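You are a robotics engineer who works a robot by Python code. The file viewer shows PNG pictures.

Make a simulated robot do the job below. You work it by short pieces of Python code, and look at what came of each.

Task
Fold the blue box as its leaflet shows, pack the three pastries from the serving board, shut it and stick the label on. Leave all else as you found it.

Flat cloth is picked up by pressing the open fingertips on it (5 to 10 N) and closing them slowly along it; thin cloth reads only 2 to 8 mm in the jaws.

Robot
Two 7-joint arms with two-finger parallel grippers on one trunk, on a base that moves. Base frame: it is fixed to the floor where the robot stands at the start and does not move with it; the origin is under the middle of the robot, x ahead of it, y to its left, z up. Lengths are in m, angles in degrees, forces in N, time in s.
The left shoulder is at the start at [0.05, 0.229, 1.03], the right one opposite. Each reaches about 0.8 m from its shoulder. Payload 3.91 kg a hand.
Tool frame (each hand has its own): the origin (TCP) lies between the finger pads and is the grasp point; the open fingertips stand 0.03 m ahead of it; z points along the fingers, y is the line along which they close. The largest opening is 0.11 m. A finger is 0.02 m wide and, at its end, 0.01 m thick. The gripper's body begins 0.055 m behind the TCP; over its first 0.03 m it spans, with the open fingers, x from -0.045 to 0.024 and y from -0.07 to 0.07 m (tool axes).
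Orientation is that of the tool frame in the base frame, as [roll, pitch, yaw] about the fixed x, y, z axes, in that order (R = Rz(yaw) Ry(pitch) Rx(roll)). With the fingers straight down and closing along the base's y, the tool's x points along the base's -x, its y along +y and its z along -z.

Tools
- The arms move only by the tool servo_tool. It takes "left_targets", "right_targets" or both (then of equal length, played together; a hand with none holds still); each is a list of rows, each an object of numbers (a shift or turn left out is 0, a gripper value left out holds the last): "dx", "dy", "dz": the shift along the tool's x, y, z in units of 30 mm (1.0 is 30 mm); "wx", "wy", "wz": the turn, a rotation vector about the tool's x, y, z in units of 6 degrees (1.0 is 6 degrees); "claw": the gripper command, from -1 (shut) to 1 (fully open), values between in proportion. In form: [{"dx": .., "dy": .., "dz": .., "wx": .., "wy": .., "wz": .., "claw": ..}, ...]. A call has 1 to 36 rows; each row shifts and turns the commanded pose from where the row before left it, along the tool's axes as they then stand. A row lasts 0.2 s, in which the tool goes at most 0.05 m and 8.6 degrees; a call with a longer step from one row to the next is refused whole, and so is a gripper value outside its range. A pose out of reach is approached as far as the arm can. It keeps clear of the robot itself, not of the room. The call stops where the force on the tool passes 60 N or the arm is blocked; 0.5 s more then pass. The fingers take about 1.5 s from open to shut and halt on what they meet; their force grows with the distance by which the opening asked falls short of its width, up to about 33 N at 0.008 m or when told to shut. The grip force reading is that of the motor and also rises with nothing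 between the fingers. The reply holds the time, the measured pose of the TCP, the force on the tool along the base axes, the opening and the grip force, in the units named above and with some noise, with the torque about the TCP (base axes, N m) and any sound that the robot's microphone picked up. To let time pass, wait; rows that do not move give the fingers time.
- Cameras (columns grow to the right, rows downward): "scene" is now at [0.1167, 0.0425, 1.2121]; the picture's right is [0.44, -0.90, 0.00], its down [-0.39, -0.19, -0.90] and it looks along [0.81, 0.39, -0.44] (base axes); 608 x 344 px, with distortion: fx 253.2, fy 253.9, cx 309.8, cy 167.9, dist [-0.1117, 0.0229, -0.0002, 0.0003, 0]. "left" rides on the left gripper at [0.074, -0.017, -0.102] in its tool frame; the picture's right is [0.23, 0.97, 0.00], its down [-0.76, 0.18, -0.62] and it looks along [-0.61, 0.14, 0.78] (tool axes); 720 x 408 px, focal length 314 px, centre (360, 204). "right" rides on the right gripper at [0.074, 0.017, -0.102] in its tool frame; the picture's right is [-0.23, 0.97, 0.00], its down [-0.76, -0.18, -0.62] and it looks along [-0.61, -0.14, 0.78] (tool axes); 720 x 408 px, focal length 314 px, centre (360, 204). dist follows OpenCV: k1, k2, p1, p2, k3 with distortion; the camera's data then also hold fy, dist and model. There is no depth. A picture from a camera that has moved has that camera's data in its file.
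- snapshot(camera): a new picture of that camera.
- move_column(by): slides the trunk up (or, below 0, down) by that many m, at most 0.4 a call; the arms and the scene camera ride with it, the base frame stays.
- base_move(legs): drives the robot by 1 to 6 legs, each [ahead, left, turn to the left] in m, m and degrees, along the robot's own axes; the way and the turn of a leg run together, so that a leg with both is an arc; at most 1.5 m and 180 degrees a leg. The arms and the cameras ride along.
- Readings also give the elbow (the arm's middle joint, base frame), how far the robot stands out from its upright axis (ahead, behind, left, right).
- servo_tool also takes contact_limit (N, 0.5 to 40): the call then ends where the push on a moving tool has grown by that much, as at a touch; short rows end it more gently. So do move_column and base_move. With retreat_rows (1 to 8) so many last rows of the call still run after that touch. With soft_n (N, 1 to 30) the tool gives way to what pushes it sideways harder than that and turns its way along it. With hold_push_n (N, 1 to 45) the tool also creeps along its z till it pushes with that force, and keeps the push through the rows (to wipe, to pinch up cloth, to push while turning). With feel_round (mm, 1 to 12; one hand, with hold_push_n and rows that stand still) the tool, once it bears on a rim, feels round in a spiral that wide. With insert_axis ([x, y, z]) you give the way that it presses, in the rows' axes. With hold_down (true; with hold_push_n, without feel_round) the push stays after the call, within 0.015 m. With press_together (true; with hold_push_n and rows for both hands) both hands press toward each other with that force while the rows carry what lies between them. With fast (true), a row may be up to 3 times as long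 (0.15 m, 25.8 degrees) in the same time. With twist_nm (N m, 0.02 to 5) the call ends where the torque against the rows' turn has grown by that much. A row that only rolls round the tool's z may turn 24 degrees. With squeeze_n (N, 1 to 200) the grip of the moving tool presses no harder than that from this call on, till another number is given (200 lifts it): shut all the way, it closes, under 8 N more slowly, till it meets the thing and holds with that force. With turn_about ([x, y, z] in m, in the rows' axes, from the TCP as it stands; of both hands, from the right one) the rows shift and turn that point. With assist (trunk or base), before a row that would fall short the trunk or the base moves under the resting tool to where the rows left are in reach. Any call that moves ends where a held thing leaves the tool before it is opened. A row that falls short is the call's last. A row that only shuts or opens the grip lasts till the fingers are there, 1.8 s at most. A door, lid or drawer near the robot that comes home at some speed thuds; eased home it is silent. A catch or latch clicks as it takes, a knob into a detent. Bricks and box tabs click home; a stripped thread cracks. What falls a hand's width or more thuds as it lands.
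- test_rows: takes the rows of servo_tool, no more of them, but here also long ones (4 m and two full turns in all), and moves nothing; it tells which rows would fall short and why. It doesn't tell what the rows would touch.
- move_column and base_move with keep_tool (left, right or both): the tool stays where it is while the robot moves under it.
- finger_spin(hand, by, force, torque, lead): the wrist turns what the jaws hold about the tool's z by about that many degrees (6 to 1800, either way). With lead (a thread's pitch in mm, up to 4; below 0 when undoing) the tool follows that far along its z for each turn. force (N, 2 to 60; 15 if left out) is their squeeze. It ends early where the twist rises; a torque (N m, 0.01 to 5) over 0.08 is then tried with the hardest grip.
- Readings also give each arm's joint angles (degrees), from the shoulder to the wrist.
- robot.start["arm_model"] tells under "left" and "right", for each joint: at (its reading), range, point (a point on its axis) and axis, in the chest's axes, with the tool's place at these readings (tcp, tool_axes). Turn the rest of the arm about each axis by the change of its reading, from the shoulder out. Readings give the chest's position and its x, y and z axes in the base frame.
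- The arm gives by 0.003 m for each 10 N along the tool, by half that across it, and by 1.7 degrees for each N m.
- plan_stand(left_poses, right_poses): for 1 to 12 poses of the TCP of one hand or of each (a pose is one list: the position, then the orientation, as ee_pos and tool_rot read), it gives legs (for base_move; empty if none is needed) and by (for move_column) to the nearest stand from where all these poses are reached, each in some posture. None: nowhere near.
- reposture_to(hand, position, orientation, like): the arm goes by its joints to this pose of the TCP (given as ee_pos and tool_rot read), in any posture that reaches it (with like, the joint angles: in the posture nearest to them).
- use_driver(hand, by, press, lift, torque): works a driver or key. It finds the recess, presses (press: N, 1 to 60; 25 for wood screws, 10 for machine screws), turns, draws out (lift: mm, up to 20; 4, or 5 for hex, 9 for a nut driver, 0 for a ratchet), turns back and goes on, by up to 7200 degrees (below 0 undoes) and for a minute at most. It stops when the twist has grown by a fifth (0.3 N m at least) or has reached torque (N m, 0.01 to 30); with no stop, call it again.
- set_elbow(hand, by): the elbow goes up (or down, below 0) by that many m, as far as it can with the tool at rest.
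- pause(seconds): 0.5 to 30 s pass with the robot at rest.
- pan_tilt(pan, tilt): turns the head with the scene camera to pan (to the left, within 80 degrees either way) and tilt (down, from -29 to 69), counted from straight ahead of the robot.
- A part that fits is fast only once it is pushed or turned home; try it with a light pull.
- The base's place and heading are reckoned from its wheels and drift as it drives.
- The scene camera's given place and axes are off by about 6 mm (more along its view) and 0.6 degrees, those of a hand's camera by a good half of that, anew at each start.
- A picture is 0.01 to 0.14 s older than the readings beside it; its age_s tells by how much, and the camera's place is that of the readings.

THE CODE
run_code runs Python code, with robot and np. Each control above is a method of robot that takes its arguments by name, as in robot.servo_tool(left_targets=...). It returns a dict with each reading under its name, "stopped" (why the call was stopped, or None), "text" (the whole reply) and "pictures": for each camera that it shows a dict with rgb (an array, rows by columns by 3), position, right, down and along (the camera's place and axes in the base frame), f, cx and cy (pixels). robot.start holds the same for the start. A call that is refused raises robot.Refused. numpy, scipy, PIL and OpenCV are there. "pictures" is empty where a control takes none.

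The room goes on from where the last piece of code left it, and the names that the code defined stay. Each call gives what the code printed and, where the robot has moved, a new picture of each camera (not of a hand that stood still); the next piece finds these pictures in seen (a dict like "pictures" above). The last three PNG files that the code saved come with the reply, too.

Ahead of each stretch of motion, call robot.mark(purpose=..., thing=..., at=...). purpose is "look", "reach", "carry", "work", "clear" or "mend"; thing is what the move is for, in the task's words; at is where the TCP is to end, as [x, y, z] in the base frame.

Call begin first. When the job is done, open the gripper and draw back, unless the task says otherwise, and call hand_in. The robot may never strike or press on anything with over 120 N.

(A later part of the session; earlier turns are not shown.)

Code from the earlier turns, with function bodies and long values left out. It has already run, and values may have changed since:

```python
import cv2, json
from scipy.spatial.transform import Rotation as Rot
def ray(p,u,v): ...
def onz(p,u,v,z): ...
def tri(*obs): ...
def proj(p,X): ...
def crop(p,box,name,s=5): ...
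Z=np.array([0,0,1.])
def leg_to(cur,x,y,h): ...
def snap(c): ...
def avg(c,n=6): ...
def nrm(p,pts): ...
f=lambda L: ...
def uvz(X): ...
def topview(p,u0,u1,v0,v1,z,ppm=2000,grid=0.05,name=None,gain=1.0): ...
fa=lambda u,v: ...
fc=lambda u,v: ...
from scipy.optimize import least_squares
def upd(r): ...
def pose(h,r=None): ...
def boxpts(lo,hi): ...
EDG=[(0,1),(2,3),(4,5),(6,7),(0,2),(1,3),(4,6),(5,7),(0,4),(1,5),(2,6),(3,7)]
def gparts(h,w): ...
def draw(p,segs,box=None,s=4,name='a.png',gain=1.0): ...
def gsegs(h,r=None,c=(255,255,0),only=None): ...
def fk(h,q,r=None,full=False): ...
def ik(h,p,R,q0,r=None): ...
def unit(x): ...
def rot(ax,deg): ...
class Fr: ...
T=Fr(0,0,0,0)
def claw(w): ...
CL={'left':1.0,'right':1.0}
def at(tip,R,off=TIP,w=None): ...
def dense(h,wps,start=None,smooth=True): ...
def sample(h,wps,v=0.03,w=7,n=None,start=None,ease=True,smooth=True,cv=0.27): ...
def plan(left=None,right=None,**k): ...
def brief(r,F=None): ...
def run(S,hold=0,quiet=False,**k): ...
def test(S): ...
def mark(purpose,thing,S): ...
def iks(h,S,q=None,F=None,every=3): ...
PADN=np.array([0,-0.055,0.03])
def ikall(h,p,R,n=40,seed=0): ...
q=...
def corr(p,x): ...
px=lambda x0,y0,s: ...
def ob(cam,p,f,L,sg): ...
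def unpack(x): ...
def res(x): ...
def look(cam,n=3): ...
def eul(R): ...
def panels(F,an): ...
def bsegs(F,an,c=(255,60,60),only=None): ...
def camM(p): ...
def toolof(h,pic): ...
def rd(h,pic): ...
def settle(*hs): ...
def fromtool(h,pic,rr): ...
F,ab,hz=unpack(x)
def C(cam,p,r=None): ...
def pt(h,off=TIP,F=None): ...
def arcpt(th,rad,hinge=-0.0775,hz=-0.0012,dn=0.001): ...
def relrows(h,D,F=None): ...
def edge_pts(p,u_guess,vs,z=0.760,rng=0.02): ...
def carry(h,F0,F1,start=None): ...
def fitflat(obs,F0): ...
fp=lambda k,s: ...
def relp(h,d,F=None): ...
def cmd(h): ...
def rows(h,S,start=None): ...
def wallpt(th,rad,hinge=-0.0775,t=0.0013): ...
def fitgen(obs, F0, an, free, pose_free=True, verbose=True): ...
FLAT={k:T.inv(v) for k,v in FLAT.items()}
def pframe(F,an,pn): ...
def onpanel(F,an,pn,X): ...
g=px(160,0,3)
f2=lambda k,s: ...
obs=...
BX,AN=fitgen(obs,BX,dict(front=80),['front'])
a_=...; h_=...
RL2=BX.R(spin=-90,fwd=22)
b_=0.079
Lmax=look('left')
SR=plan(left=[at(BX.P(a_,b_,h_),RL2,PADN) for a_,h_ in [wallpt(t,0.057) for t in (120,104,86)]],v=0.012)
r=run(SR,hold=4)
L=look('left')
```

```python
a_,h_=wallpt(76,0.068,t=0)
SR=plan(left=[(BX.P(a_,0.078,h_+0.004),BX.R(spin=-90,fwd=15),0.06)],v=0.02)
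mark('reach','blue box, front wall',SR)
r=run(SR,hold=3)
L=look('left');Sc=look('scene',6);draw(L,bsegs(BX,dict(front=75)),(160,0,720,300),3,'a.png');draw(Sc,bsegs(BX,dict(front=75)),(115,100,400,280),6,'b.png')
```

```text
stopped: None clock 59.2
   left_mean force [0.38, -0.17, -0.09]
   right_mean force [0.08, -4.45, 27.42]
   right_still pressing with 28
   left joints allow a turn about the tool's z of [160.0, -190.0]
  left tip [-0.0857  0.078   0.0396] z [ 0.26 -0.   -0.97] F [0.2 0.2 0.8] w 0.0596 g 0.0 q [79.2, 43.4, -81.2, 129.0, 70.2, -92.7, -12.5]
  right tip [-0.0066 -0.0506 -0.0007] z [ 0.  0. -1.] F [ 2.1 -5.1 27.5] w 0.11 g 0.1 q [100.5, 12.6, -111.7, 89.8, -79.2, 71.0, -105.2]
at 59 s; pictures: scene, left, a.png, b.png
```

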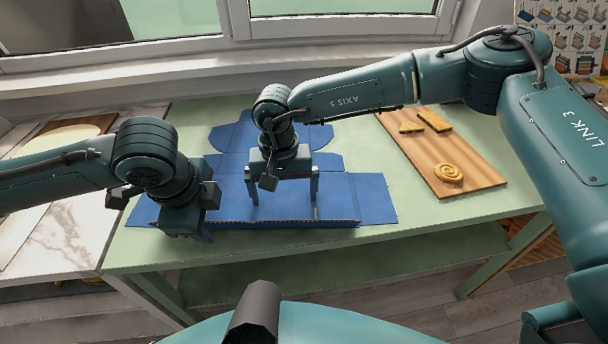

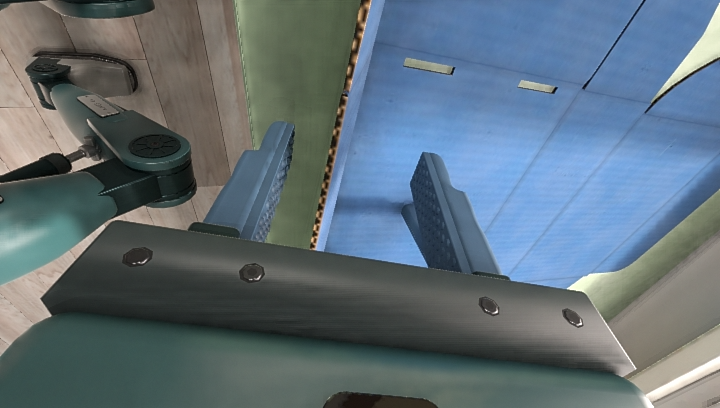

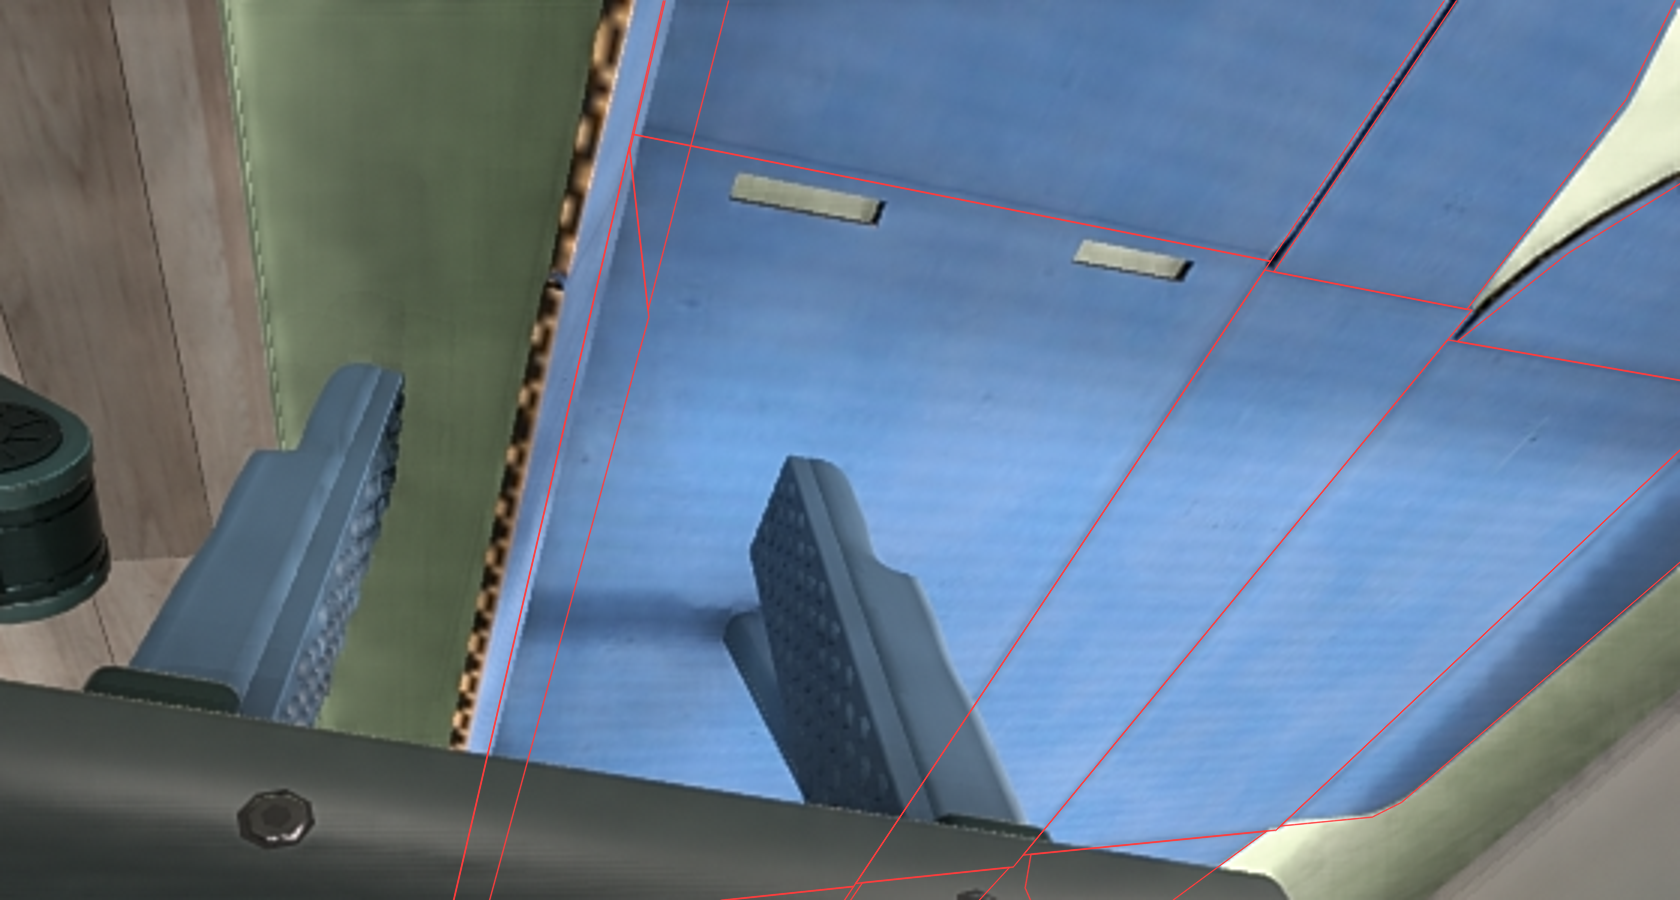

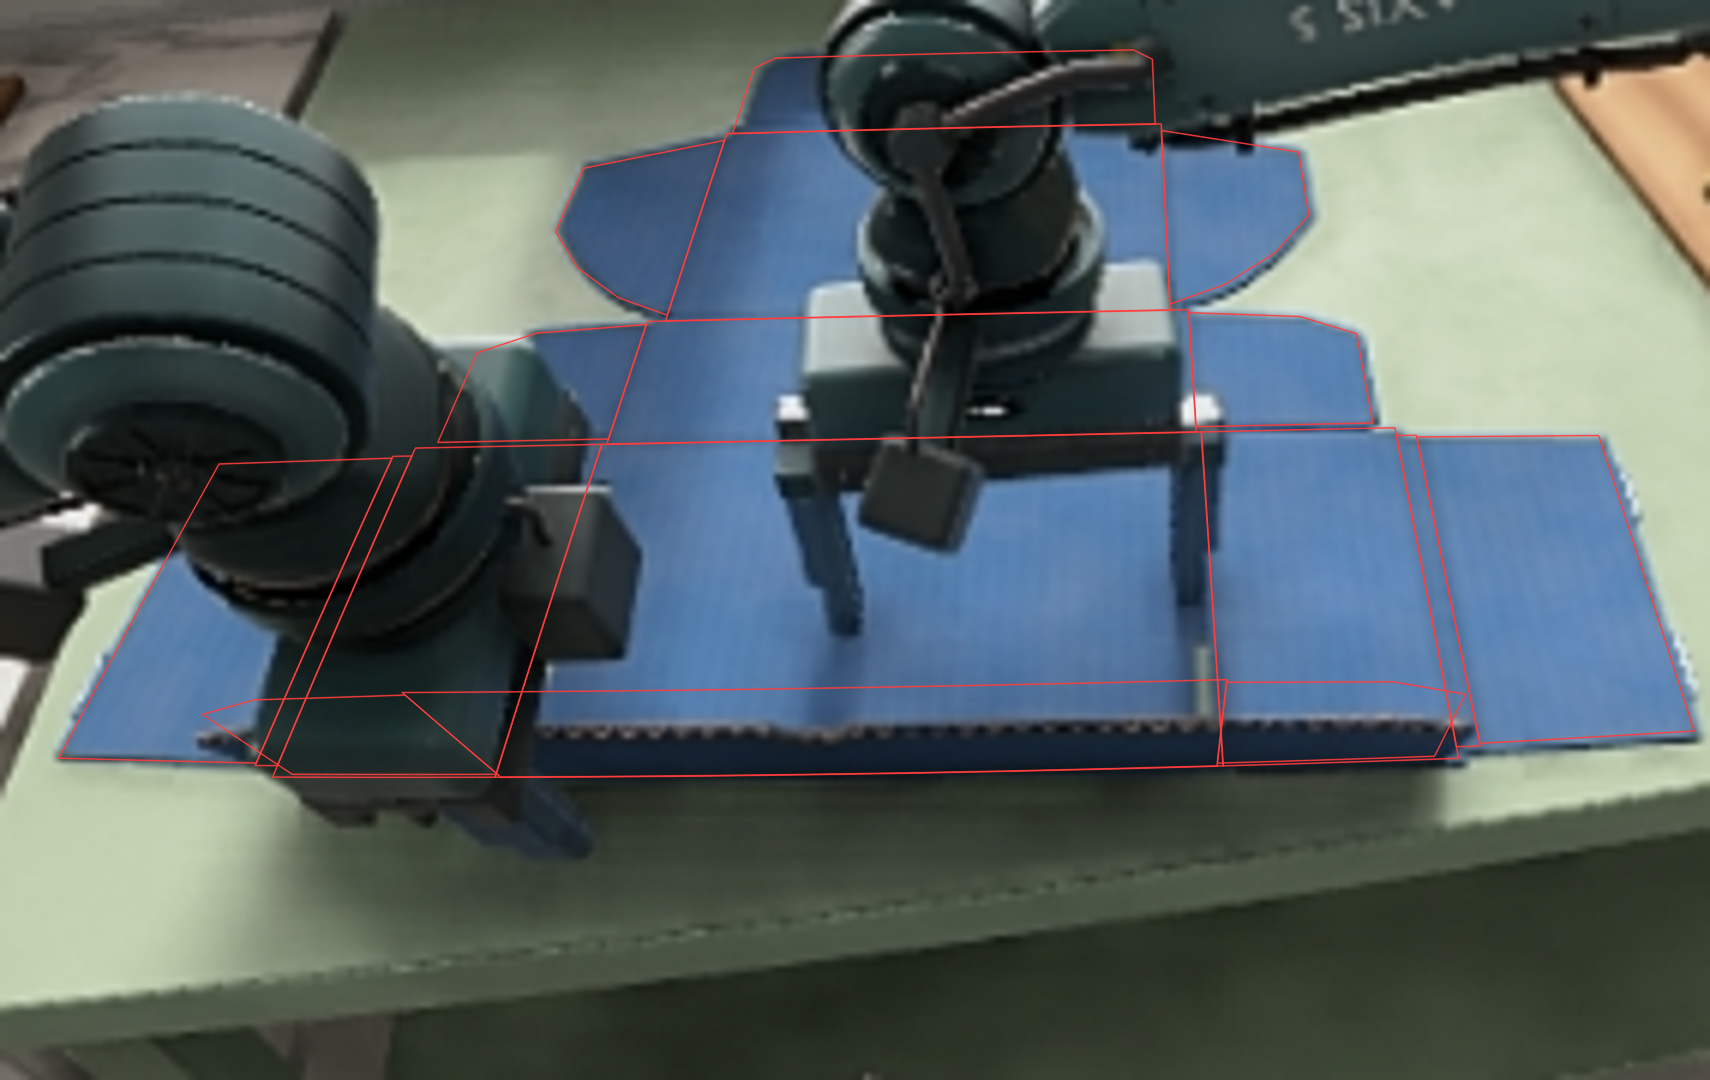

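```python
g=px(160,0,3);g6=px(115,100,6)
obs=[(L,None,f2('s2',1),g(733,185)),(L,None,f2('s1',1),g(882,213)),(L,None,f2('s3',1),g(1077,252)),(L,None,f2('s4',1),g(1188,271)),(L,None,f2('B',1),g(1268,270)),(L,None,f2('lh',1),g(1455,340)),(L,'front',(-0.1545,0.118,0),g(564,290)),
(Sc,None,f2('if',-1),g6(1699,738)),(Sc,None,f2('if',1),g6(58,758)),(Sc,None,f2('d1',-1),g6(1313,215)),(Sc,None,f2('d1',1),g6(556,231))]
BX,AN=fitgen(obs,BX,dict(front=70),['front'])
Rh=BX.R()
SR=plan(right=[at(BX.P(-0.002,-0.05,0.009),Rh),at(BX.P(0.022,-0.047,0.009),Rh),at(BX.P(0.027,-0.046,0.002),Rh)],v=0.014)
mark('work','blue box',SR)
r=run(SR,quiet=True);print(pt('right'),r['right_ft_force'])
r=upd(robot.servo_tool(right_targets=[dict(claw=1)]*5,hold_push_n=26,hold_down=True));print(pt('right'),r['right_ft_force'])
PN6=np.array([0,-0.03,0.03]);RL2=BX.R(spin=-90,fwd=20);b_=0.078
SR=plan(left=[at(BX.P(a_,b_,h_),RL2,PN6) for a_,h_ in [wallpt(t,0.057) for t in (72,90,108,125,141,157)]],v=0.018)
mark('work','blue box, front wall',SR)
r=run(SR,hold=4);print(pt('left',PN6),np.array(r['left_mean force'])@BX.M)
Lmax=look('left');Smax=look('scene')
SR=plan(left=[at(BX.P(a_,b_,h_),RL2,PN6) for a_,h_ in [wallpt(t,0.057) for t in (135,112)]]+[(BX.P(-0.081,b_,0.072),BX.R(spin=-90,fwd=3),None)],v=0.02)
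r=run(SR,hold=3)
L=look('left');draw(L,bsegs(BX,dict(front=88)),(160,0,720,300),3,'a.png');draw(Lmax,bsegs(BX,dict(front=157)),(160,0,720,300),3,'b.png')
```

```text
[ 0.7099  0.6718 -7.6144] {'front': 67.4} rms 0.58
[ 0.0235 -0.0464  0.0015] [-3.0, -1.0, 7.7]
[ 0.0236 -0.0464  0.0012] [-6.6, -3.1, 25.9]
stopped: None clock 64.0
   left_mean force [-9.74, 6.48, 16.59]
   right_mean force [-3.4, -2.56, 26.47]
   right_still pressing with 26
   left joints allow a turn about the tool's z of [150.0, -220.0]
  left tip [-0.0001  0.0771  0.039 ] z [ 0.33 -0.   -0.94] F [-9.3  0.6 14.9] w 0.0602 g 2.3 q [79.3, 38.4, -81.1, 113.0, 65.8, -87.7, -23.4]
  right tip [ 0.0238 -0.0464  0.0012] z [-0. -0. -1.] F [-1.5 -3.5 26.5] w 0.1101 g 0.0 q [98.6, 10.4, -110.8, 80.6, -77.6, 72.8, -107.4]
[-0.0284  0.0773  0.0291] [-11.5603   1.794   16.59  ]
stopped: None clock 66.6
   left_mean force [-0.04, -0.12, -0.09]
   right_mean force [-5.75, -2.58, 26.82]
   right_still pressing with 26
   left joints allow a turn about the tool's z of [150.0, -190.0]
  left tip [-0.0821  0.0779  0.0408] z [ 0.07 -0.   -1.  ] F [-0.1 -0.2  0.1] w 0.0594 g 0.1 q [79.7, 40.1, -79.5, 118.7, 81.4, -95.9, -19.0]
  right tip [ 0.0239 -0.0464  0.0012] z [-0.01 -0.   -1.  ] F [-3.8 -4.2 25.8] w 0.1101 g 0.0 q [98.6, 10.5, -110.8, 80.7, -77.5, 72.8, -107.4]
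at 67 s; pictures: scene, right, left, a.png, b.png
```

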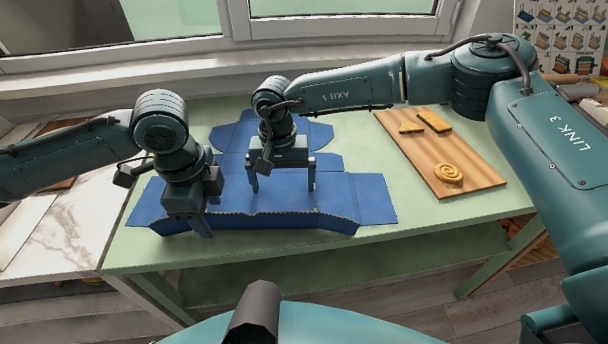

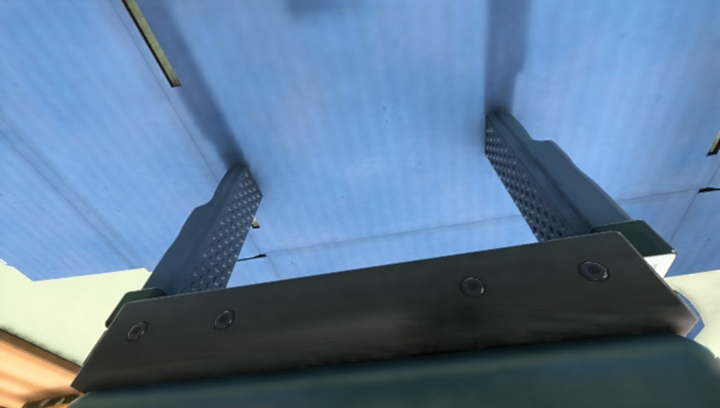

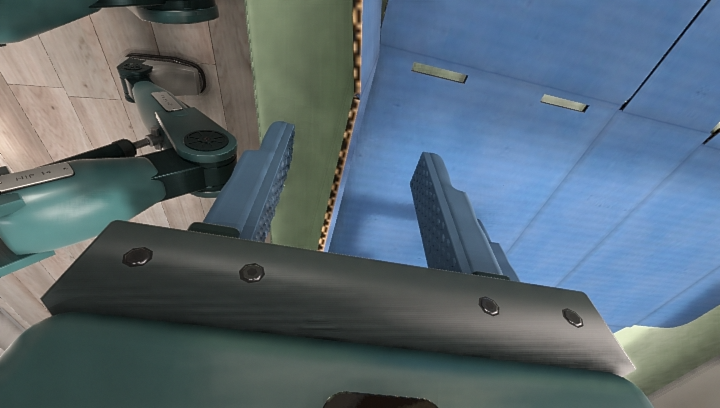

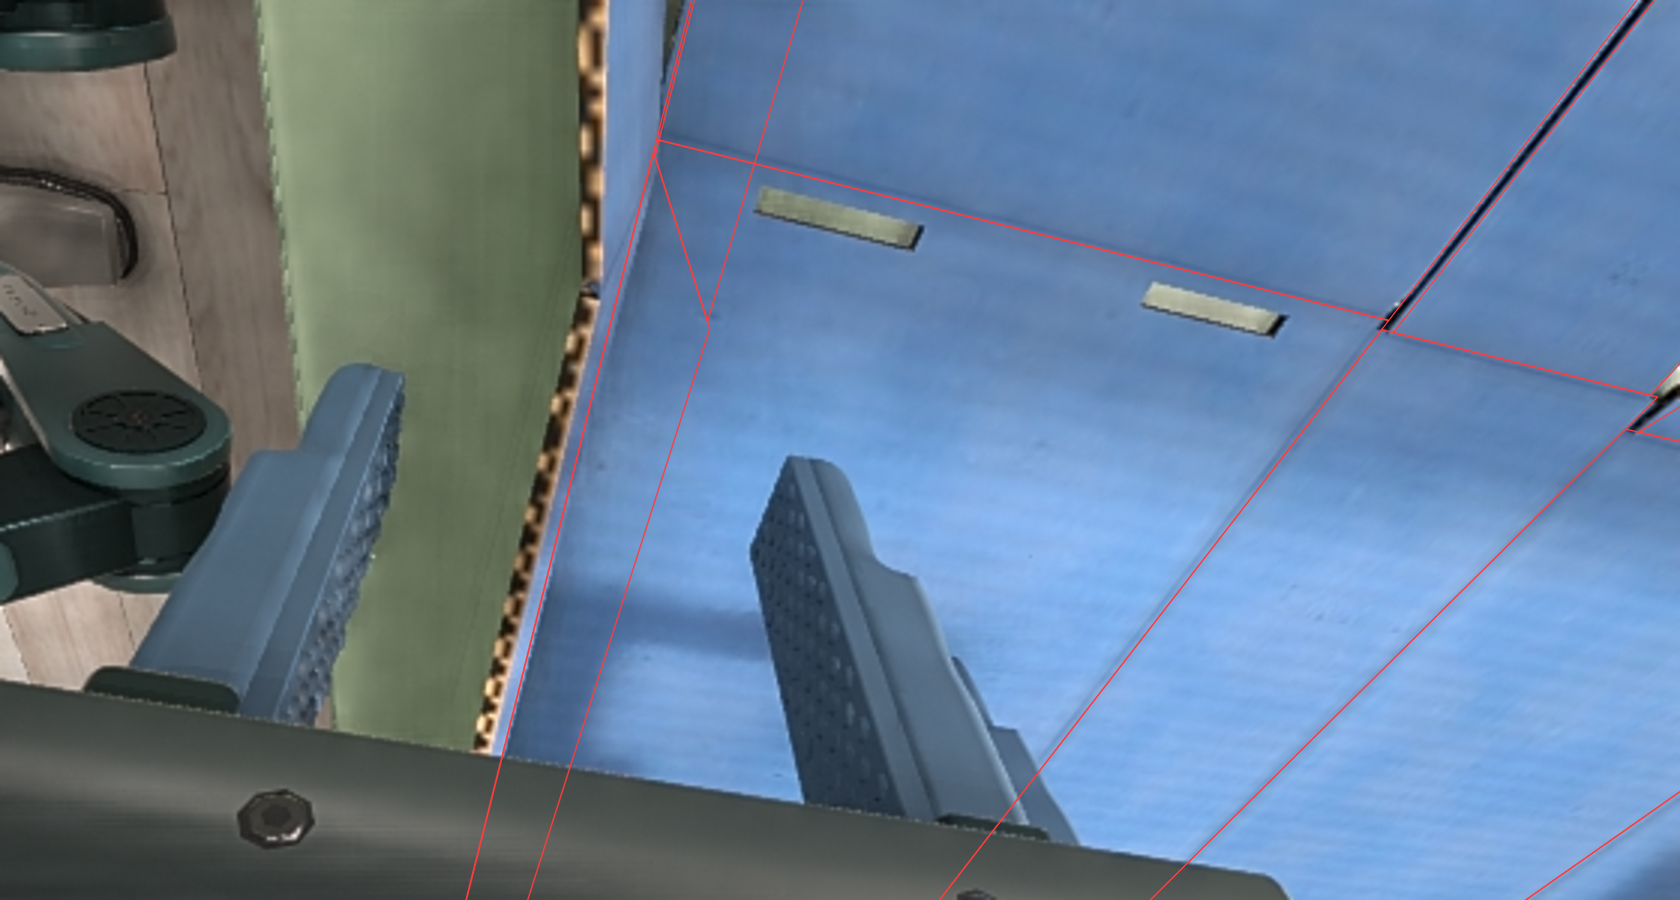

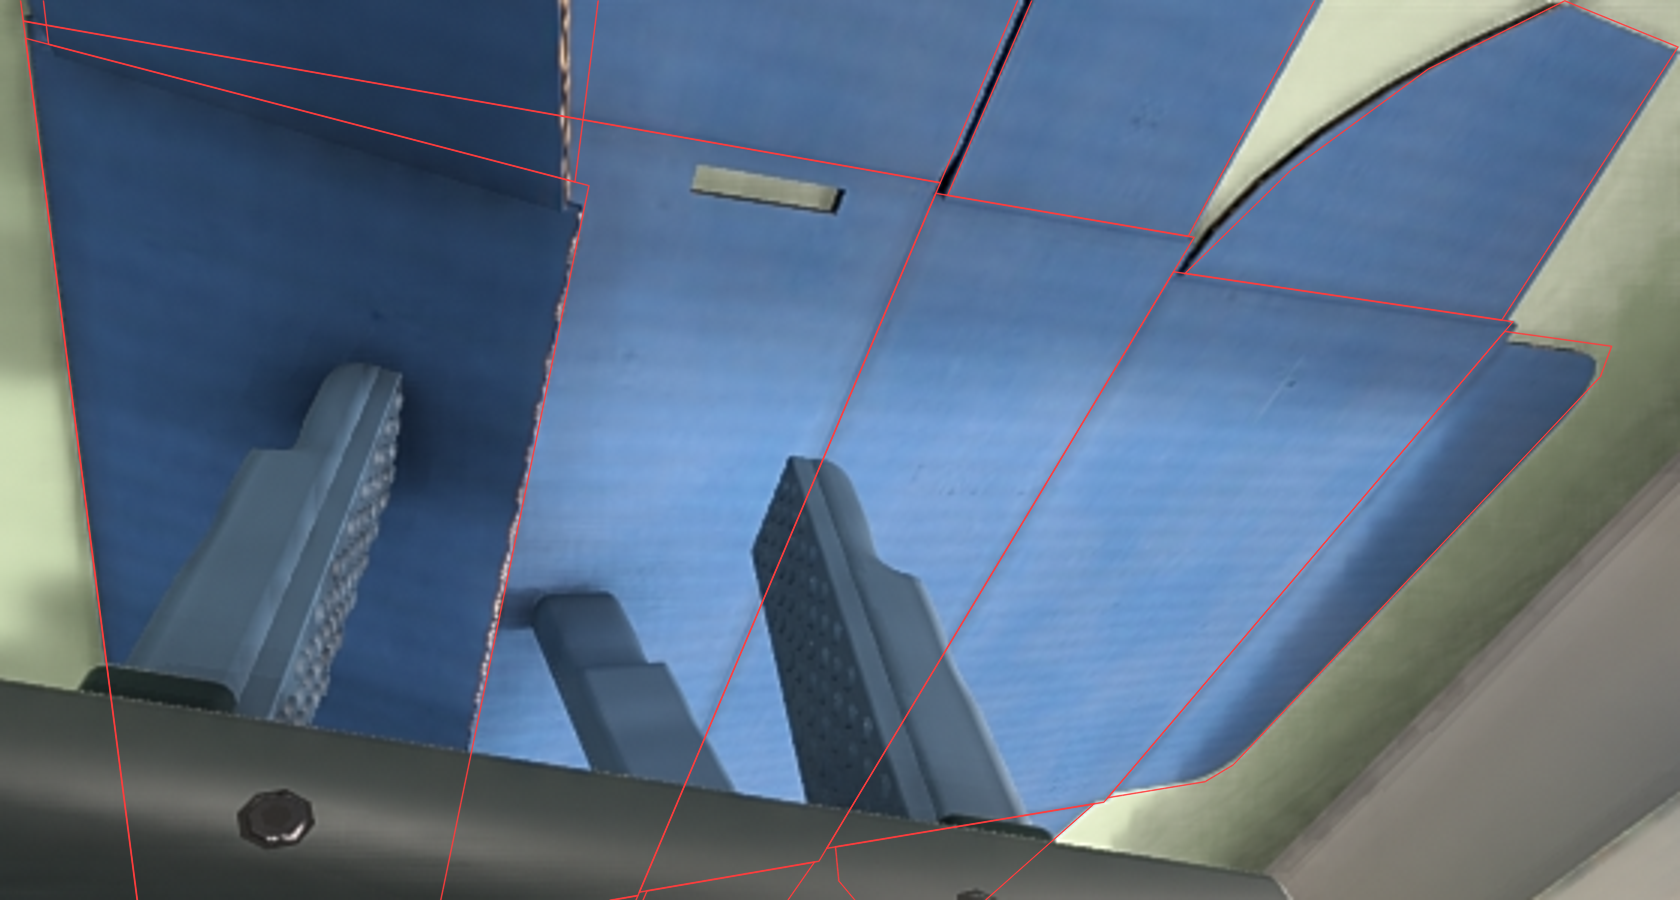

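```python
Sc=look('scene',6)
draw(Sc,bsegs(BX,dict(front=79,efL=-17,efR=-17)),(115,140,410,260),6,'a.png');draw(Smax,bsegs(BX,dict(front=150,efL=-17,efR=-17)),(115,140,410,260),6,'b.png')
print(r['text'])
```

```text
clock: 66.6
left_ee_pos: [0.8331, 0.5379, 0.8332]
left_tool_rot: [176.1, 0.1, 65.3]
left_ft_force: [-0.2, -0.1, 0.1]
left_mean force: [-0.04, -0.12, -0.09]
left_torque: [0.0, 0.02, 0.03]
left_width: 0.0594
left_grasp_force: 0.1
left_joint angles: [79.7, 40.1, -79.5, 118.7, 81.4, -95.9, -19.0]
left_elbow: [0.8345, 0.8416, 0.9842]
right_ee_pos: [0.8792, 0.3796, 0.7937]
right_tool_rot: [-179.9, -0.4, 155.6]
right_ft_force: [-5.2, -2.2, 25.8]
right_mean force: [-5.75, -2.58, 26.82]
right_still pressing with: 26
right_torque: [-0.1, 0.11, -0.06]
right_width: 0.1101
right_grasp_force: 0.0
right_joint angles: [98.6, 10.5, -110.8, 80.7, -77.5, 72.8, -107.4]
right_elbow: [0.676, 0.1728, 1.0681]
left joints allow a turn about the tool's z of: [150.0, -190.0]
trunk travel left (down, up): [-0.247, 0.256]
robot x, y, heading: [0.4227, 0.5421, -18.3]
stands out: [0.531, 0.295, 0.477, 0.335]
chest position: [0.4216, 0.5431, 1.0285]
chest axes: [[0.9483, -0.3174, 0.0026], [0.3174, 0.9483, 0.0003], [-0.0025, 0.0006, 1.0]]
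head pan, tilt: [-8.1, 43.9]
at 67 s; pictures: a.png, b.png
```

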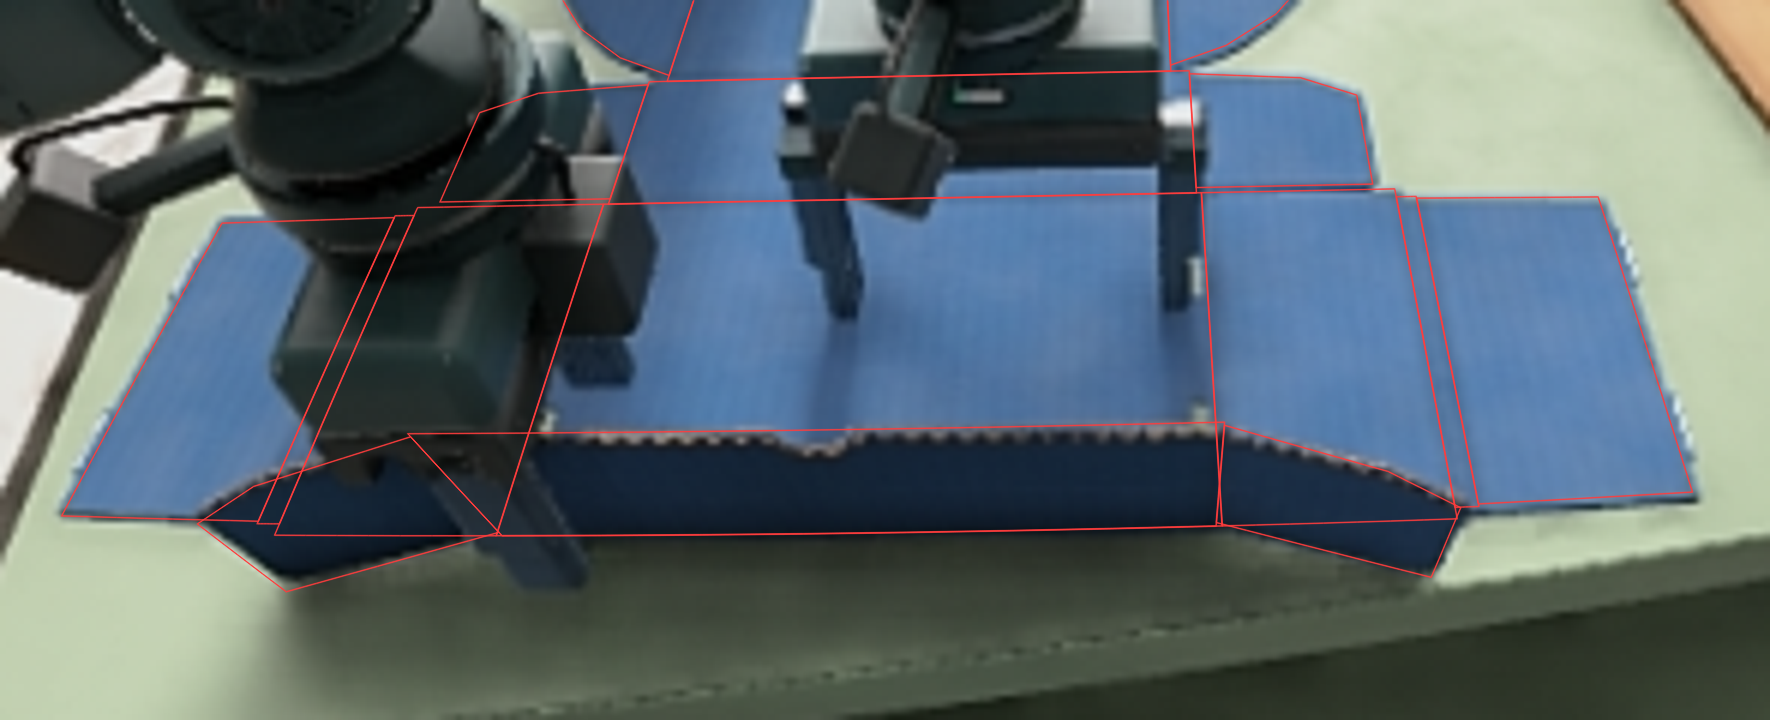

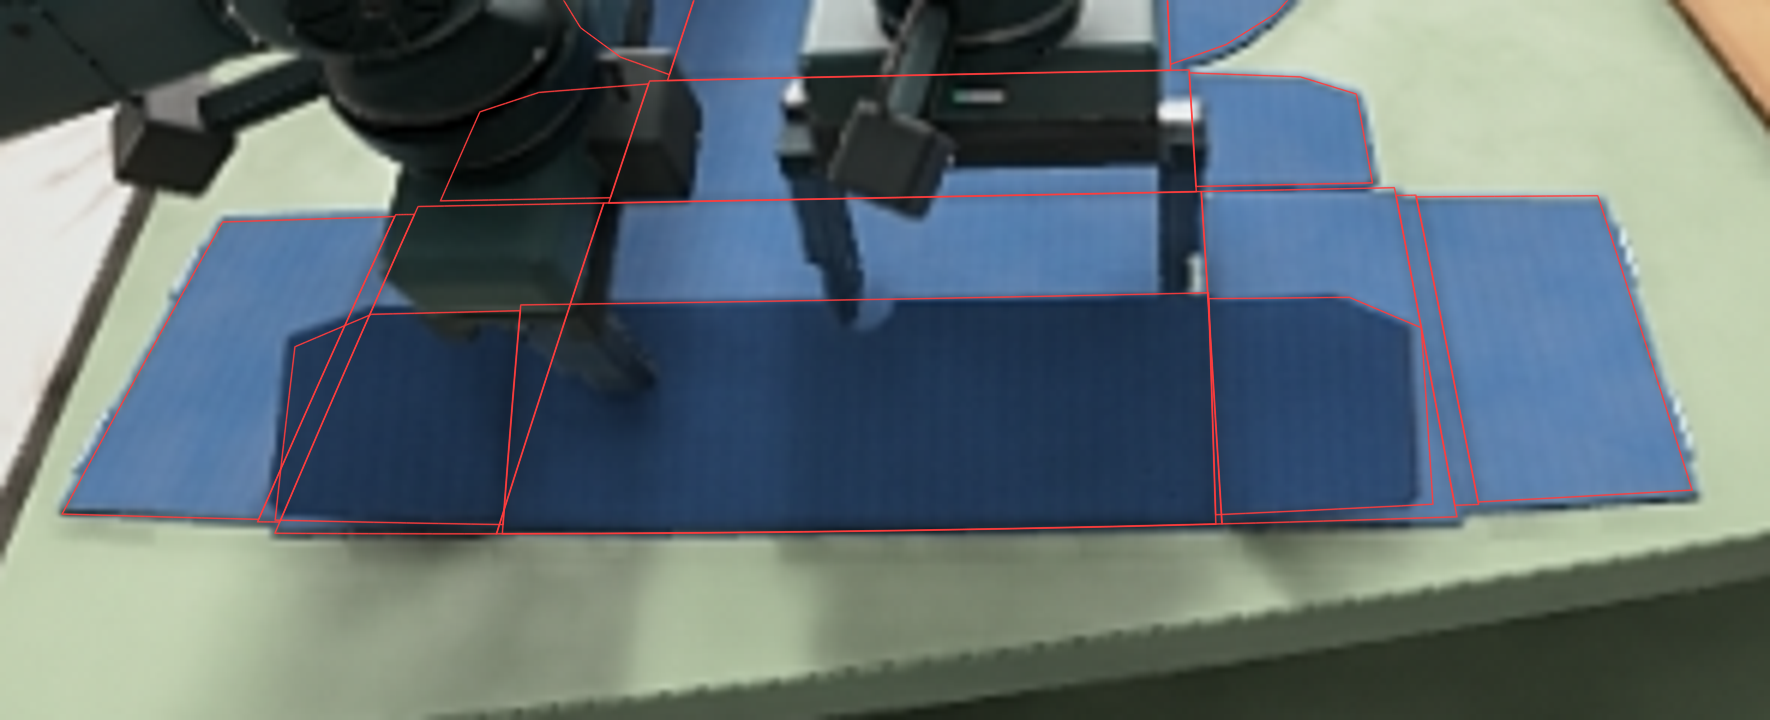

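```python
AN=dict(front=79,efL=-17,efR=-17)
def gparts(h,w):
    P=[];s=1 if h=='right' else -1
    for g in (1,-1):
        a,b=sorted([g*w/2,g*(w/2+0.01)]);P.append(('tip',(-0.01,a,0.006),(0.01,b,0.03)))
        a,b=sorted([g*w/2,g*(w/2+0.014)]);P.append(('fin',(-0.01,a,-0.055),(0.01,b,0.006)))
        a,b=sorted([g*w/2,g*(w/2+0.016)]);P.append(('carr',(-0.02,a,-0.068),(0.02,b,-0.046)))
    P.append(('body',(-0.024,-0.056,-0.105),(0.024,0.056,-0.055)))
    P.append(('motor',(-0.047,-0.035,-0.125),(0,0.035,-0.055)))
    P.append(('wrist',(-0.04,-0.04,-0.235),(0.04,0.04,-0.105)))
    P.append(('cam',(0.062,s*0.02-0.018,-0.128),(0.1,s*0.02+0.018,-0.09)))
    P.append(('arm',(0.03,s*0.012-0.01,-0.135),(0.07,s*0.012+0.01,-0.108)))
    return P
from matplotlib.path import Path
PS={}
for k,Y in FLAT.items():
    lo,hi=Y.min(0),Y.max(0);gx,gy=np.meshgrid(np.arange(lo[0],hi[0],0.005),np.arange(lo[1],hi[1],0.005));G=np.c_[gx.ravel(),gy.ravel()]
    G=G[Path(Y[:,:2]).contains_points(G)];E_=np.concatenate([np.linspace(Y[i,:2],Y[(i+1)%len(Y),:2],30) for i in range(len(Y))])
    G=np.r_[G,E_];PS[k]=np.c_[G,np.full(len(G),-0.0013)]
def cloud(F,an,M=None):
    P=panels(F,an);o={}
    for k,X in P.items():
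        Y=FLAT[k];R=Rot.align_vectors(X-X.mean(0),Y-Y.mean(0))[0].as_matrix();o[k]=(PS[k]-Y.mean(0))@R.T+X.mean(0)
        if M: o[k]=M(o[k])
    return o
def sdbox(X,lo,hi):
    c=(np.array(lo)+hi)/2;e=(np.array(hi)-lo)/2;q=np.abs(X-c)-e
    return np.linalg.norm(np.maximum(q,0),axis=1)+np.minimum(q.max(1),0)
def gcloud(h,p,R,w):
    return np.concatenate([p+np.concatenate([np.linspace(B_[i],B_[j],8) for i,j in EDG])@R.T for B_ in [boxpts(lo,hi) for n,lo,hi in gparts(h,w)]])
def clash(h,p,R,w,cl,thr=0.006,other=None):
    o={}
    cl=dict(cl)
    if other is not None: cl['OTHER']=other
    for n,lo,hi in gparts(h,w):
        for k,X in cl.items():
            d=sdbox((X-p)@R,lo,hi).min()-0.0013
            if d<thr: o[n+'/'+k]=min(o.get(n+'/'+k,9),round(float(d)*1000))
        B_=T.inv(p+boxpts(lo,hi)@R.T);m=B_[:,0]>0.584
        if m.any() and B_[m,2].min()-0.760<thr: o[n+'/table']=round(float(B_[m,2].min()-0.76)*1000)
    return o
def wof(c): return (c+1)*0.055
def oriz(F,z,x):
    z=unit(F.M@np.array(z,float));x=F.M@np.array(x,float);x=unit(x-z*(x@z));return np.stack([x,np.cross(z,x),z],1)
B2=Fr(0.68,0.665,0.7625,-12)
def rolled(F,deg,b0=0.19):
    o=F.P(0,b0,-0.002);Q=rot(F.a,-deg);return (lambda X:(X-o)@Q.T+o),Q
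Mr,Qr=rolled(B2,12)
cl=cloud(B2,dict(AN,sL=7),Mr)
Rw=oriz(B2,(0.14,0.93,-0.31),(0,0,1))
for b_ in (-0.21,-0.15,-0.10):
    p,R,_=at(B2.P(0.225,b_,0.022),Rw);print(b_,clash('right',p,R,0,cl,0.012))
def backpt(th,l,t=0.0013):
    x_=np.radians(th);return 0.0775+l*np.cos(x_)+t*np.sin(x_),-0.0013+l*np.sin(x_)-t*np.cos(x_)
Rhl=B2.R(fwd=42);ph,_,_=at(B2.P(-0.033,0.0,0.007),Rhl)
print('holder',clash('left',ph,Rhl,0.11,cloud(B2,dict(front=62,back=150,lid=-12)),0.01))
q=iks('left',sample('left',[(ph,Rhl,0.11)]),every=4)
q=iks('right',sample('right',[at(B2.P(0.05,-0.15,0.13),B2.R(side=25,spin=-30)),at(B2.P(0.225,-0.21,0.022),Rw),at(B2.P(0.225,-0.10,0.022),Rw)]),every=4)
for th,l,z in [(30,0.14,(0.1,0.97,-0.15)),(60,0.11,(0,0.99,-0.08)),(90,0.075,(-0.28,0.94,-0.15)),(120,0.062,(-0.33,0.88,-0.3)),(150,0.062,(-0.25,0.82,-0.5))]:
    a_,h_=backpt(th,l,0.012);p,R,_=at(B2.P(a_,-0.10,h_),oriz(B2,z,(0,0,1)));q,e,_=ik('right',p,R,q)
    print(th,q.round(0),round(e,1),clash('right',p,R,0,cloud(B2,dict(front=62,back=th)),0.006,gcloud('left',ph,Rhl,0.11)))
```

```text
Traceback (most recent call last):
  File "code42", line 15, in <module>
    from matplotlib.path import Path
ModuleNotFoundError: No module named 'matplotlib'
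at 67 s; pictures: none, as the robot has not moved
```

```python
PS={}
for k,Y in FLAT.items():
    lo,hi=Y.min(0),Y.max(0);gx,gy=np.meshgrid(np.arange(lo[0],hi[0],0.005),np.arange(lo[1],hi[1],0.005));G=np.c_[gx.ravel(),gy.ravel()]
    cn=(Y[:,:2]*1000).astype(np.float32).reshape(-1,1,2)
    G=G[[cv2.pointPolygonTest(cn,(float(a*1000),float(b*1000)),False)>0 for a,b in G]];E_=np.concatenate([np.linspace(Y[i,:2],Y[(i+1)%len(Y),:2],30) for i in range(len(Y))])
    G=np.r_[G,E_];PS[k]=np.c_[G,np.full(len(G),-0.0013)]
def cloud(F,an,M=None):
    P=panels(F,an);o={}
    for k,X in P.items():
        Y=FLAT[k];R=Rot.align_vectors(X-X.mean(0),Y-Y.mean(0))[0].as_matrix();o[k]=(PS[k]-Y.mean(0))@R.T+X.mean(0)
        if M: o[k]=M(o[k])
    return o
def sdbox(X,lo,hi):
    c=(np.array(lo)+hi)/2;e=(np.array(hi)-lo)/2;q=np.abs(X-c)-e
    return np.linalg.norm(np.maximum(q,0),axis=1)+np.minimum(q.max(1),0)
def gcloud(h,p,R,w):
    return np.concatenate([p+np.concatenate([np.linspace(B_[i],B_[j],8) for i,j in EDG])@R.T for B_ in [boxpts(lo,hi) for n,lo,hi in gparts(h,w)]])
def clash(h,p,R,w,cl,thr=0.006,other=None):
    o={}
    cl=dict(cl)
    if other is not None: cl['OTHER']=other
    loc={k:(X-p)@R for k,X in cl.items()}
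    for n,lo,hi in gparts(h,w):
        for k,X in loc.items():
            d=sdbox(X,lo,hi).min()-0.0013
            if d<thr: o[n+'/'+k]=min(o.get(n+'/'+k,99),round(float(d)*1000))
        B_=T.inv(p+boxpts(lo,hi)@R.T);m=B_[:,0]>0.584
        if m.any() and B_[m,2].min()-0.760<thr: o[n+'/table']=round(float(B_[m,2].min()-0.76)*1000)
    return o
def wof(c): return (c+1)*0.055
def oriz(F,z,x):
    z=unit(F.M@np.array(z,float));x=F.M@np.array(x,float);x=unit(x-z*(x@z));return np.stack([x,np.cross(z,x),z],1)
B2=Fr(0.68,0.665,0.7625,-12)
def rolled(F,deg,b0=0.19):
    o=F.P(0,b0,-0.002);Q=rot(F.a,-deg);return (lambda X:(X-o)@Q.T+o),Q
Mr,Qr=rolled(B2,12)
cl=cloud(B2,dict(AN,sL=7),Mr)
Rw=oriz(B2,(0.14,0.93,-0.31),(0,0,1))
for b_ in (-0.21,-0.15,-0.10):
    p,R,_=at(B2.P(0.225,b_,0.022),Rw);print(b_,clash('right',p,R,0,cl,0.012))
def backpt(th,l,t=0.0013):
    x_=np.radians(th);return 0.0775+l*np.cos(x_)+t*np.sin(x_),-0.0013+l*np.sin(x_)-t*np.cos(x_)
Rhl=B2.R(fwd=42);ph,_,_=at(B2.P(-0.033,0.0,0.007),Rhl)
print('holder',clash('left',ph,Rhl,0.11,cloud(B2,dict(front=62,back=150,lid=-12)),0.01))
q=iks('left',sample('left',[(ph,Rhl,0.11)]),every=4)
q=iks('right',sample('right',[at(B2.P(0.05,-0.15,0.13),B2.R(side=25,spin=-30)),at(B2.P(0.225,-0.21,0.022),Rw),at(B2.P(0.225,-0.10,0.022),Rw)]),every=4)
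for th,l,z in [(30,0.14,(0.1,0.97,-0.15)),(60,0.11,(0,0.99,-0.08)),(90,0.075,(-0.28,0.94,-0.15)),(120,0.062,(-0.33,0.88,-0.3)),(150,0.062,(-0.25,0.82,-0.5))]:
    a_,h_=backpt(th,l,0.012);p,R,_=at(B2.P(a_,-0.10,h_),oriz(B2,z,(0,0,1)));q,e,_=ik('right',p,R,q)
    print(th,q.round(0),round(e,1),clash('right',p,R,0,cloud(B2,dict(front=62,back=th)),0.006,gcloud('left',ph,Rhl,0.11)))
```

```text
-0.21 {'motor/table': 6}
-0.15 {'motor/table': 6}
-0.1 {'carr/dR': 7, 'body/ebR': 12, 'body/dR': 4, 'motor/table': 6}
holder {'tip/bottom': 1, 'tip/table': 3, 'carr/front': 0, 'body/front': -5, 'motor/lid': -8, 'motor/tuck': -9, 'wrist/lid': -1, 'wrist/tuck': -9}
0 [ 79.  40. -79. 119.  81. -95. -17.] err 0.0 0.0 elbow [0.55 1.05 0.99]
4 [ 74.  42. -78. 126.  70. -88.   9.] err 0.0 0.0 elbow [0.54 1.06 0.97]
8 [ 67.  40. -78. 131.  52. -86.  38.] err 0.0 0.0 elbow [0.53 1.05 0.94]
12 [ 59.  33. -79. 133.  31. -93.  65.] err 0.0 0.0 elbow [0.53 1.02 0.89]
15 [ 55.  28. -81. 132.  19. -99.  79.] err 0.0 0.0 elbow [0.53 0.99 0.87]
0 [ 100.   13. -110.   84.  -77.   73. -106.] err 0.0 0.0 elbow [0.59 0.35 1.07]
4 [ 109.   38. -105.  103.  -69.   70.  -92.] err 0.0 0.0 elbow [0.53 0.23 1.11]
8 [ 107.   54. -102.  104.  -62.   64.  -88.] err 0.0 0.0 elbow [0.47 0.17 1.08]
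12 [  93.   58. -100.   89.  -46.   59.  -96.] err 0.0 0.0 elbow [0.46 0.16 1.04]
16 [  78.   52.  -94.   67.  -26.   59. -104.] err 0.0 0.0 elbow [0.48 0.18 0.98]
20 [  70.   44.  -89.   52.  -14.   58. -101.] err 0.0 0.0 elbow [0.51 0.21 0.95]
24 [ 71.  36. -90.  57. -15.  46. -97.] err 0.0 0.0 elbow [0.53 0.24 0.95]
30 [  68.   39.  -84.   62.  -10.   49. -102.] 0.0 {'tip/lid': -3, 'tip/dR': -4, 'fin/dR': -8, 'carr/dR': -3, 'body/dR': 6, 'motor/dR': 6}
60 [  66.   47.  -82.   77.   -8.   48. -103.] 0.0 {'tip/lid': -2, 'tip/dR': -3, 'fin/dR': -7, 'carr/dR': 2, 'body/dR': 6, 'motor/ebR': -1}
90 [  70.   45.  -87.   75.  -14.   64. -102.] 0.0 {'tip/back': 0, 'tip/lid': 0, 'tip/ebR': 4, 'tip/dR': 2, 'fin/ebR': 3, 'fin/dR': 2, 'motor/ebR': 5}
120 [ 74.  47. -92.  83. -22.  60. -97.] 0.0 {'tip/back': -1, 'tip/lid': 5, 'tip/ebR': 2, 'fin/ebR': 5}
150 [  82.   51. -100.   97.  -34.   47.  -83.] 0.0 {'tip/back': -1, 'tip/ebR': 3}
at 67 s; pictures: none, as the robot has not moved
```

```python
a_,h_=wallpt(78.5,0.057,t=0)
Rp=BX.R(spin=-90,fwd=11.5)
SR=plan(left=[(BX.P(a_,0.072,h_),Rp,0.02)],v=0.015)
mark('reach','blue box, front wall',SR)
r=run(SR,quiet=True)
r=upd(robot.servo_tool(left_targets=[dict(claw=-1)]));CL['left']=-1;brief(r)
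Rw=oriz(B2,(0.14,0.93,-0.31),(0,0,1))
SR=plan(right=[at(BX.P(0.03,-0.05,0.03),BX.R(side=3)),at(B2.P(0.13,-0.17,0.075),B2.R(side=35,spin=-45),w=0.05),at(B2.P(0.228,-0.235,0.03),Rw,w=0.0)])
cl0=cloud(BX,AN)
for i,(p,R,c) in enumerate(SR['right']):
    o=clash('right',p,R,wof(c),cl0,0.008,gcloud('left',*pose('left'),0))
    if o: print(i,o)
test(SR)
```

```text
stopped: None clock 68.3
   left_mean force [0.37, 0.15, 0.03]
   right_mean force [-5.71, -2.6, 27.63]
   right_still pressing with 26
   left joints allow a turn about the tool's z of [160.0, -190.0]
  left tip [-0.0809  0.0719  0.0249] z [ 0.2  -0.   -0.98] F [ 0.8  0.7 -1.1] w 0.0028 g 33.0 q [77.4, 41.2, -81.9, 124.7, 70.9, -92.3, -14.6]
  right tip [ 0.0239 -0.0464  0.0012] z [-0.01 -0.   -1.  ] F [-4.9 -5.  27.5] w 0.1101 g 0.0 q [98.6, 10.5, -110.8, 80.7, -77.6, 72.8, -107.4]
every row is in reach
at 68 s; pictures: scene, left
```

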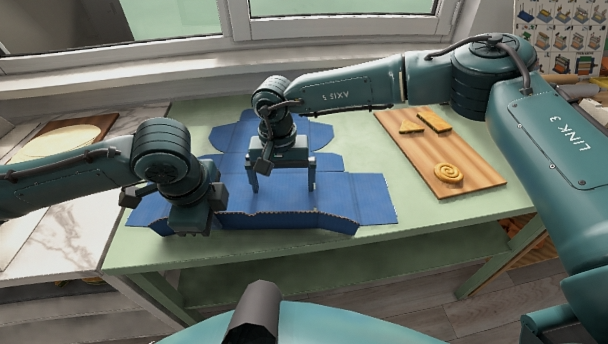

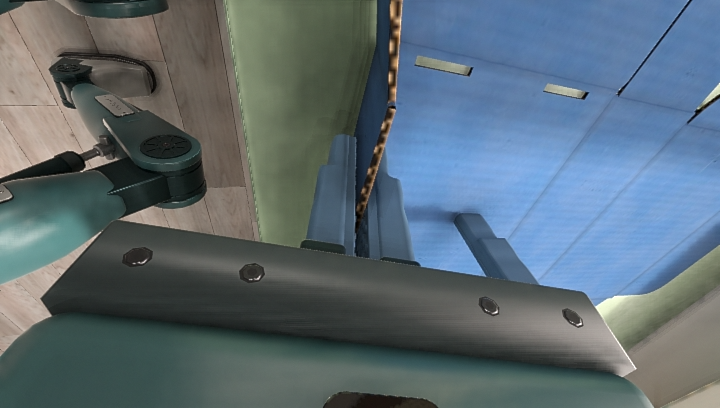

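```python
SR=plan(right=[at(BX.P(0.03,-0.05,0.03),BX.R(side=3)),at(B2.P(0.13,-0.16,0.08),B2.R(side=35,spin=-45),w=0.05),at(B2.P(0.228,-0.215,0.045),Rw,w=0.0)])
mark('reach','blue box, lid',SR)
r=run(SR,quiet=True);print(r['stopped'],pt('right',F=B2))
p0,R0=pose('left');GRIP=(BX.inv(p0),BX.M.T@R0)
def held(F,roll=0,lift=0):
    M_,Q=rolled(F,roll);return (M_(F.P(GRIP[0]))+lift*Z,Q@F.M@GRIP[1],None)
Bm=Fr(0.692,0.668,0.7625,-10.3)
SR=plan(left=[held(Bm,5,0.002),held(B2,12,0.0)],v=0.008,w=2)
mark('carry','blue box',SR)
r=run(SR,hold=2,quiet=True);BX=B2;brief(r)
```

```text
None [ 0.2282 -0.2161  0.0391]
stopped: None clock 75.6
   left_mean force [0.13, -0.23, -0.39]
   right_mean force [-0.03, -0.15, -0.18]
   left joints allow a turn about the tool's z of [150.0, -200.0]
  left tip [-0.0811  0.0805  0.0493] z [ 0.2  -0.2  -0.96] F [-0.4  0.1 -0.4] w 0.0026 g 33.1 q [74.9, 52.2, -75.1, 130.7, 79.0, -82.7, -22.3]
  right tip [ 0.2283 -0.2161  0.0388] z [ 0.14  0.94 -0.31] F [0.3 0.2 0. ] w 0.0 g 23.9 q [69.0, 46.8, -83.0, 54.9, -19.7, 59.9, -97.0]
at 76 s; pictures: scene, right, left
```

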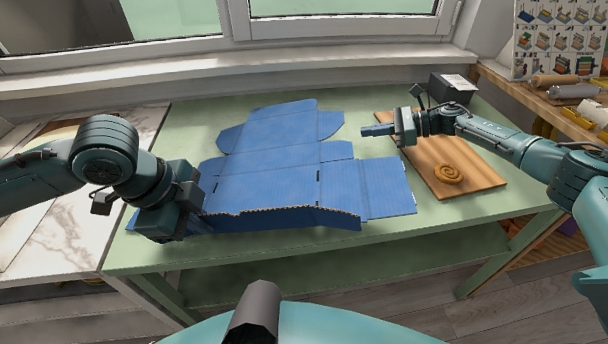

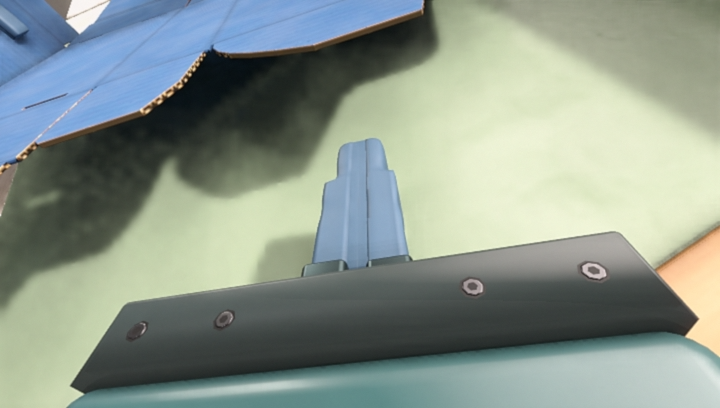

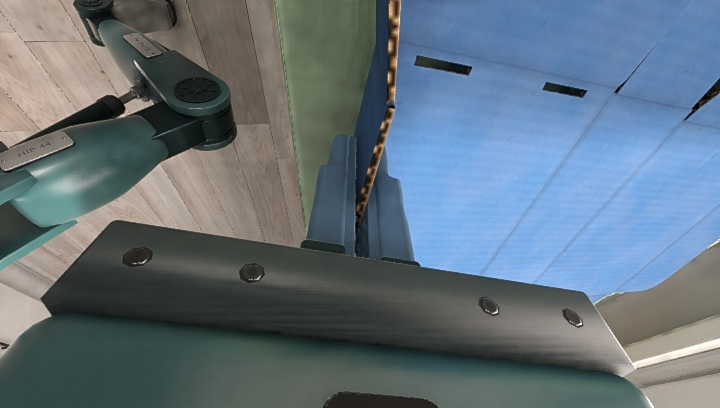

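```python
Rc=look('right');Sc=look('scene',6)
def msegs(S,M): return [(M(a),M(b),c) for a,b,c in S]
draw(Rc,msegs(bsegs(BX,AN),Mr),(0,0,500,260),3,'a.png');draw(Sc,msegs(bsegs(BX,AN),Mr),(170,80,440,250),6,'b.png')
for n,(s_,c_) in dict(d1=((336,127),(316,46)),).items(): pass
```

```text
at 76 s; pictures: a.png, b.png
```

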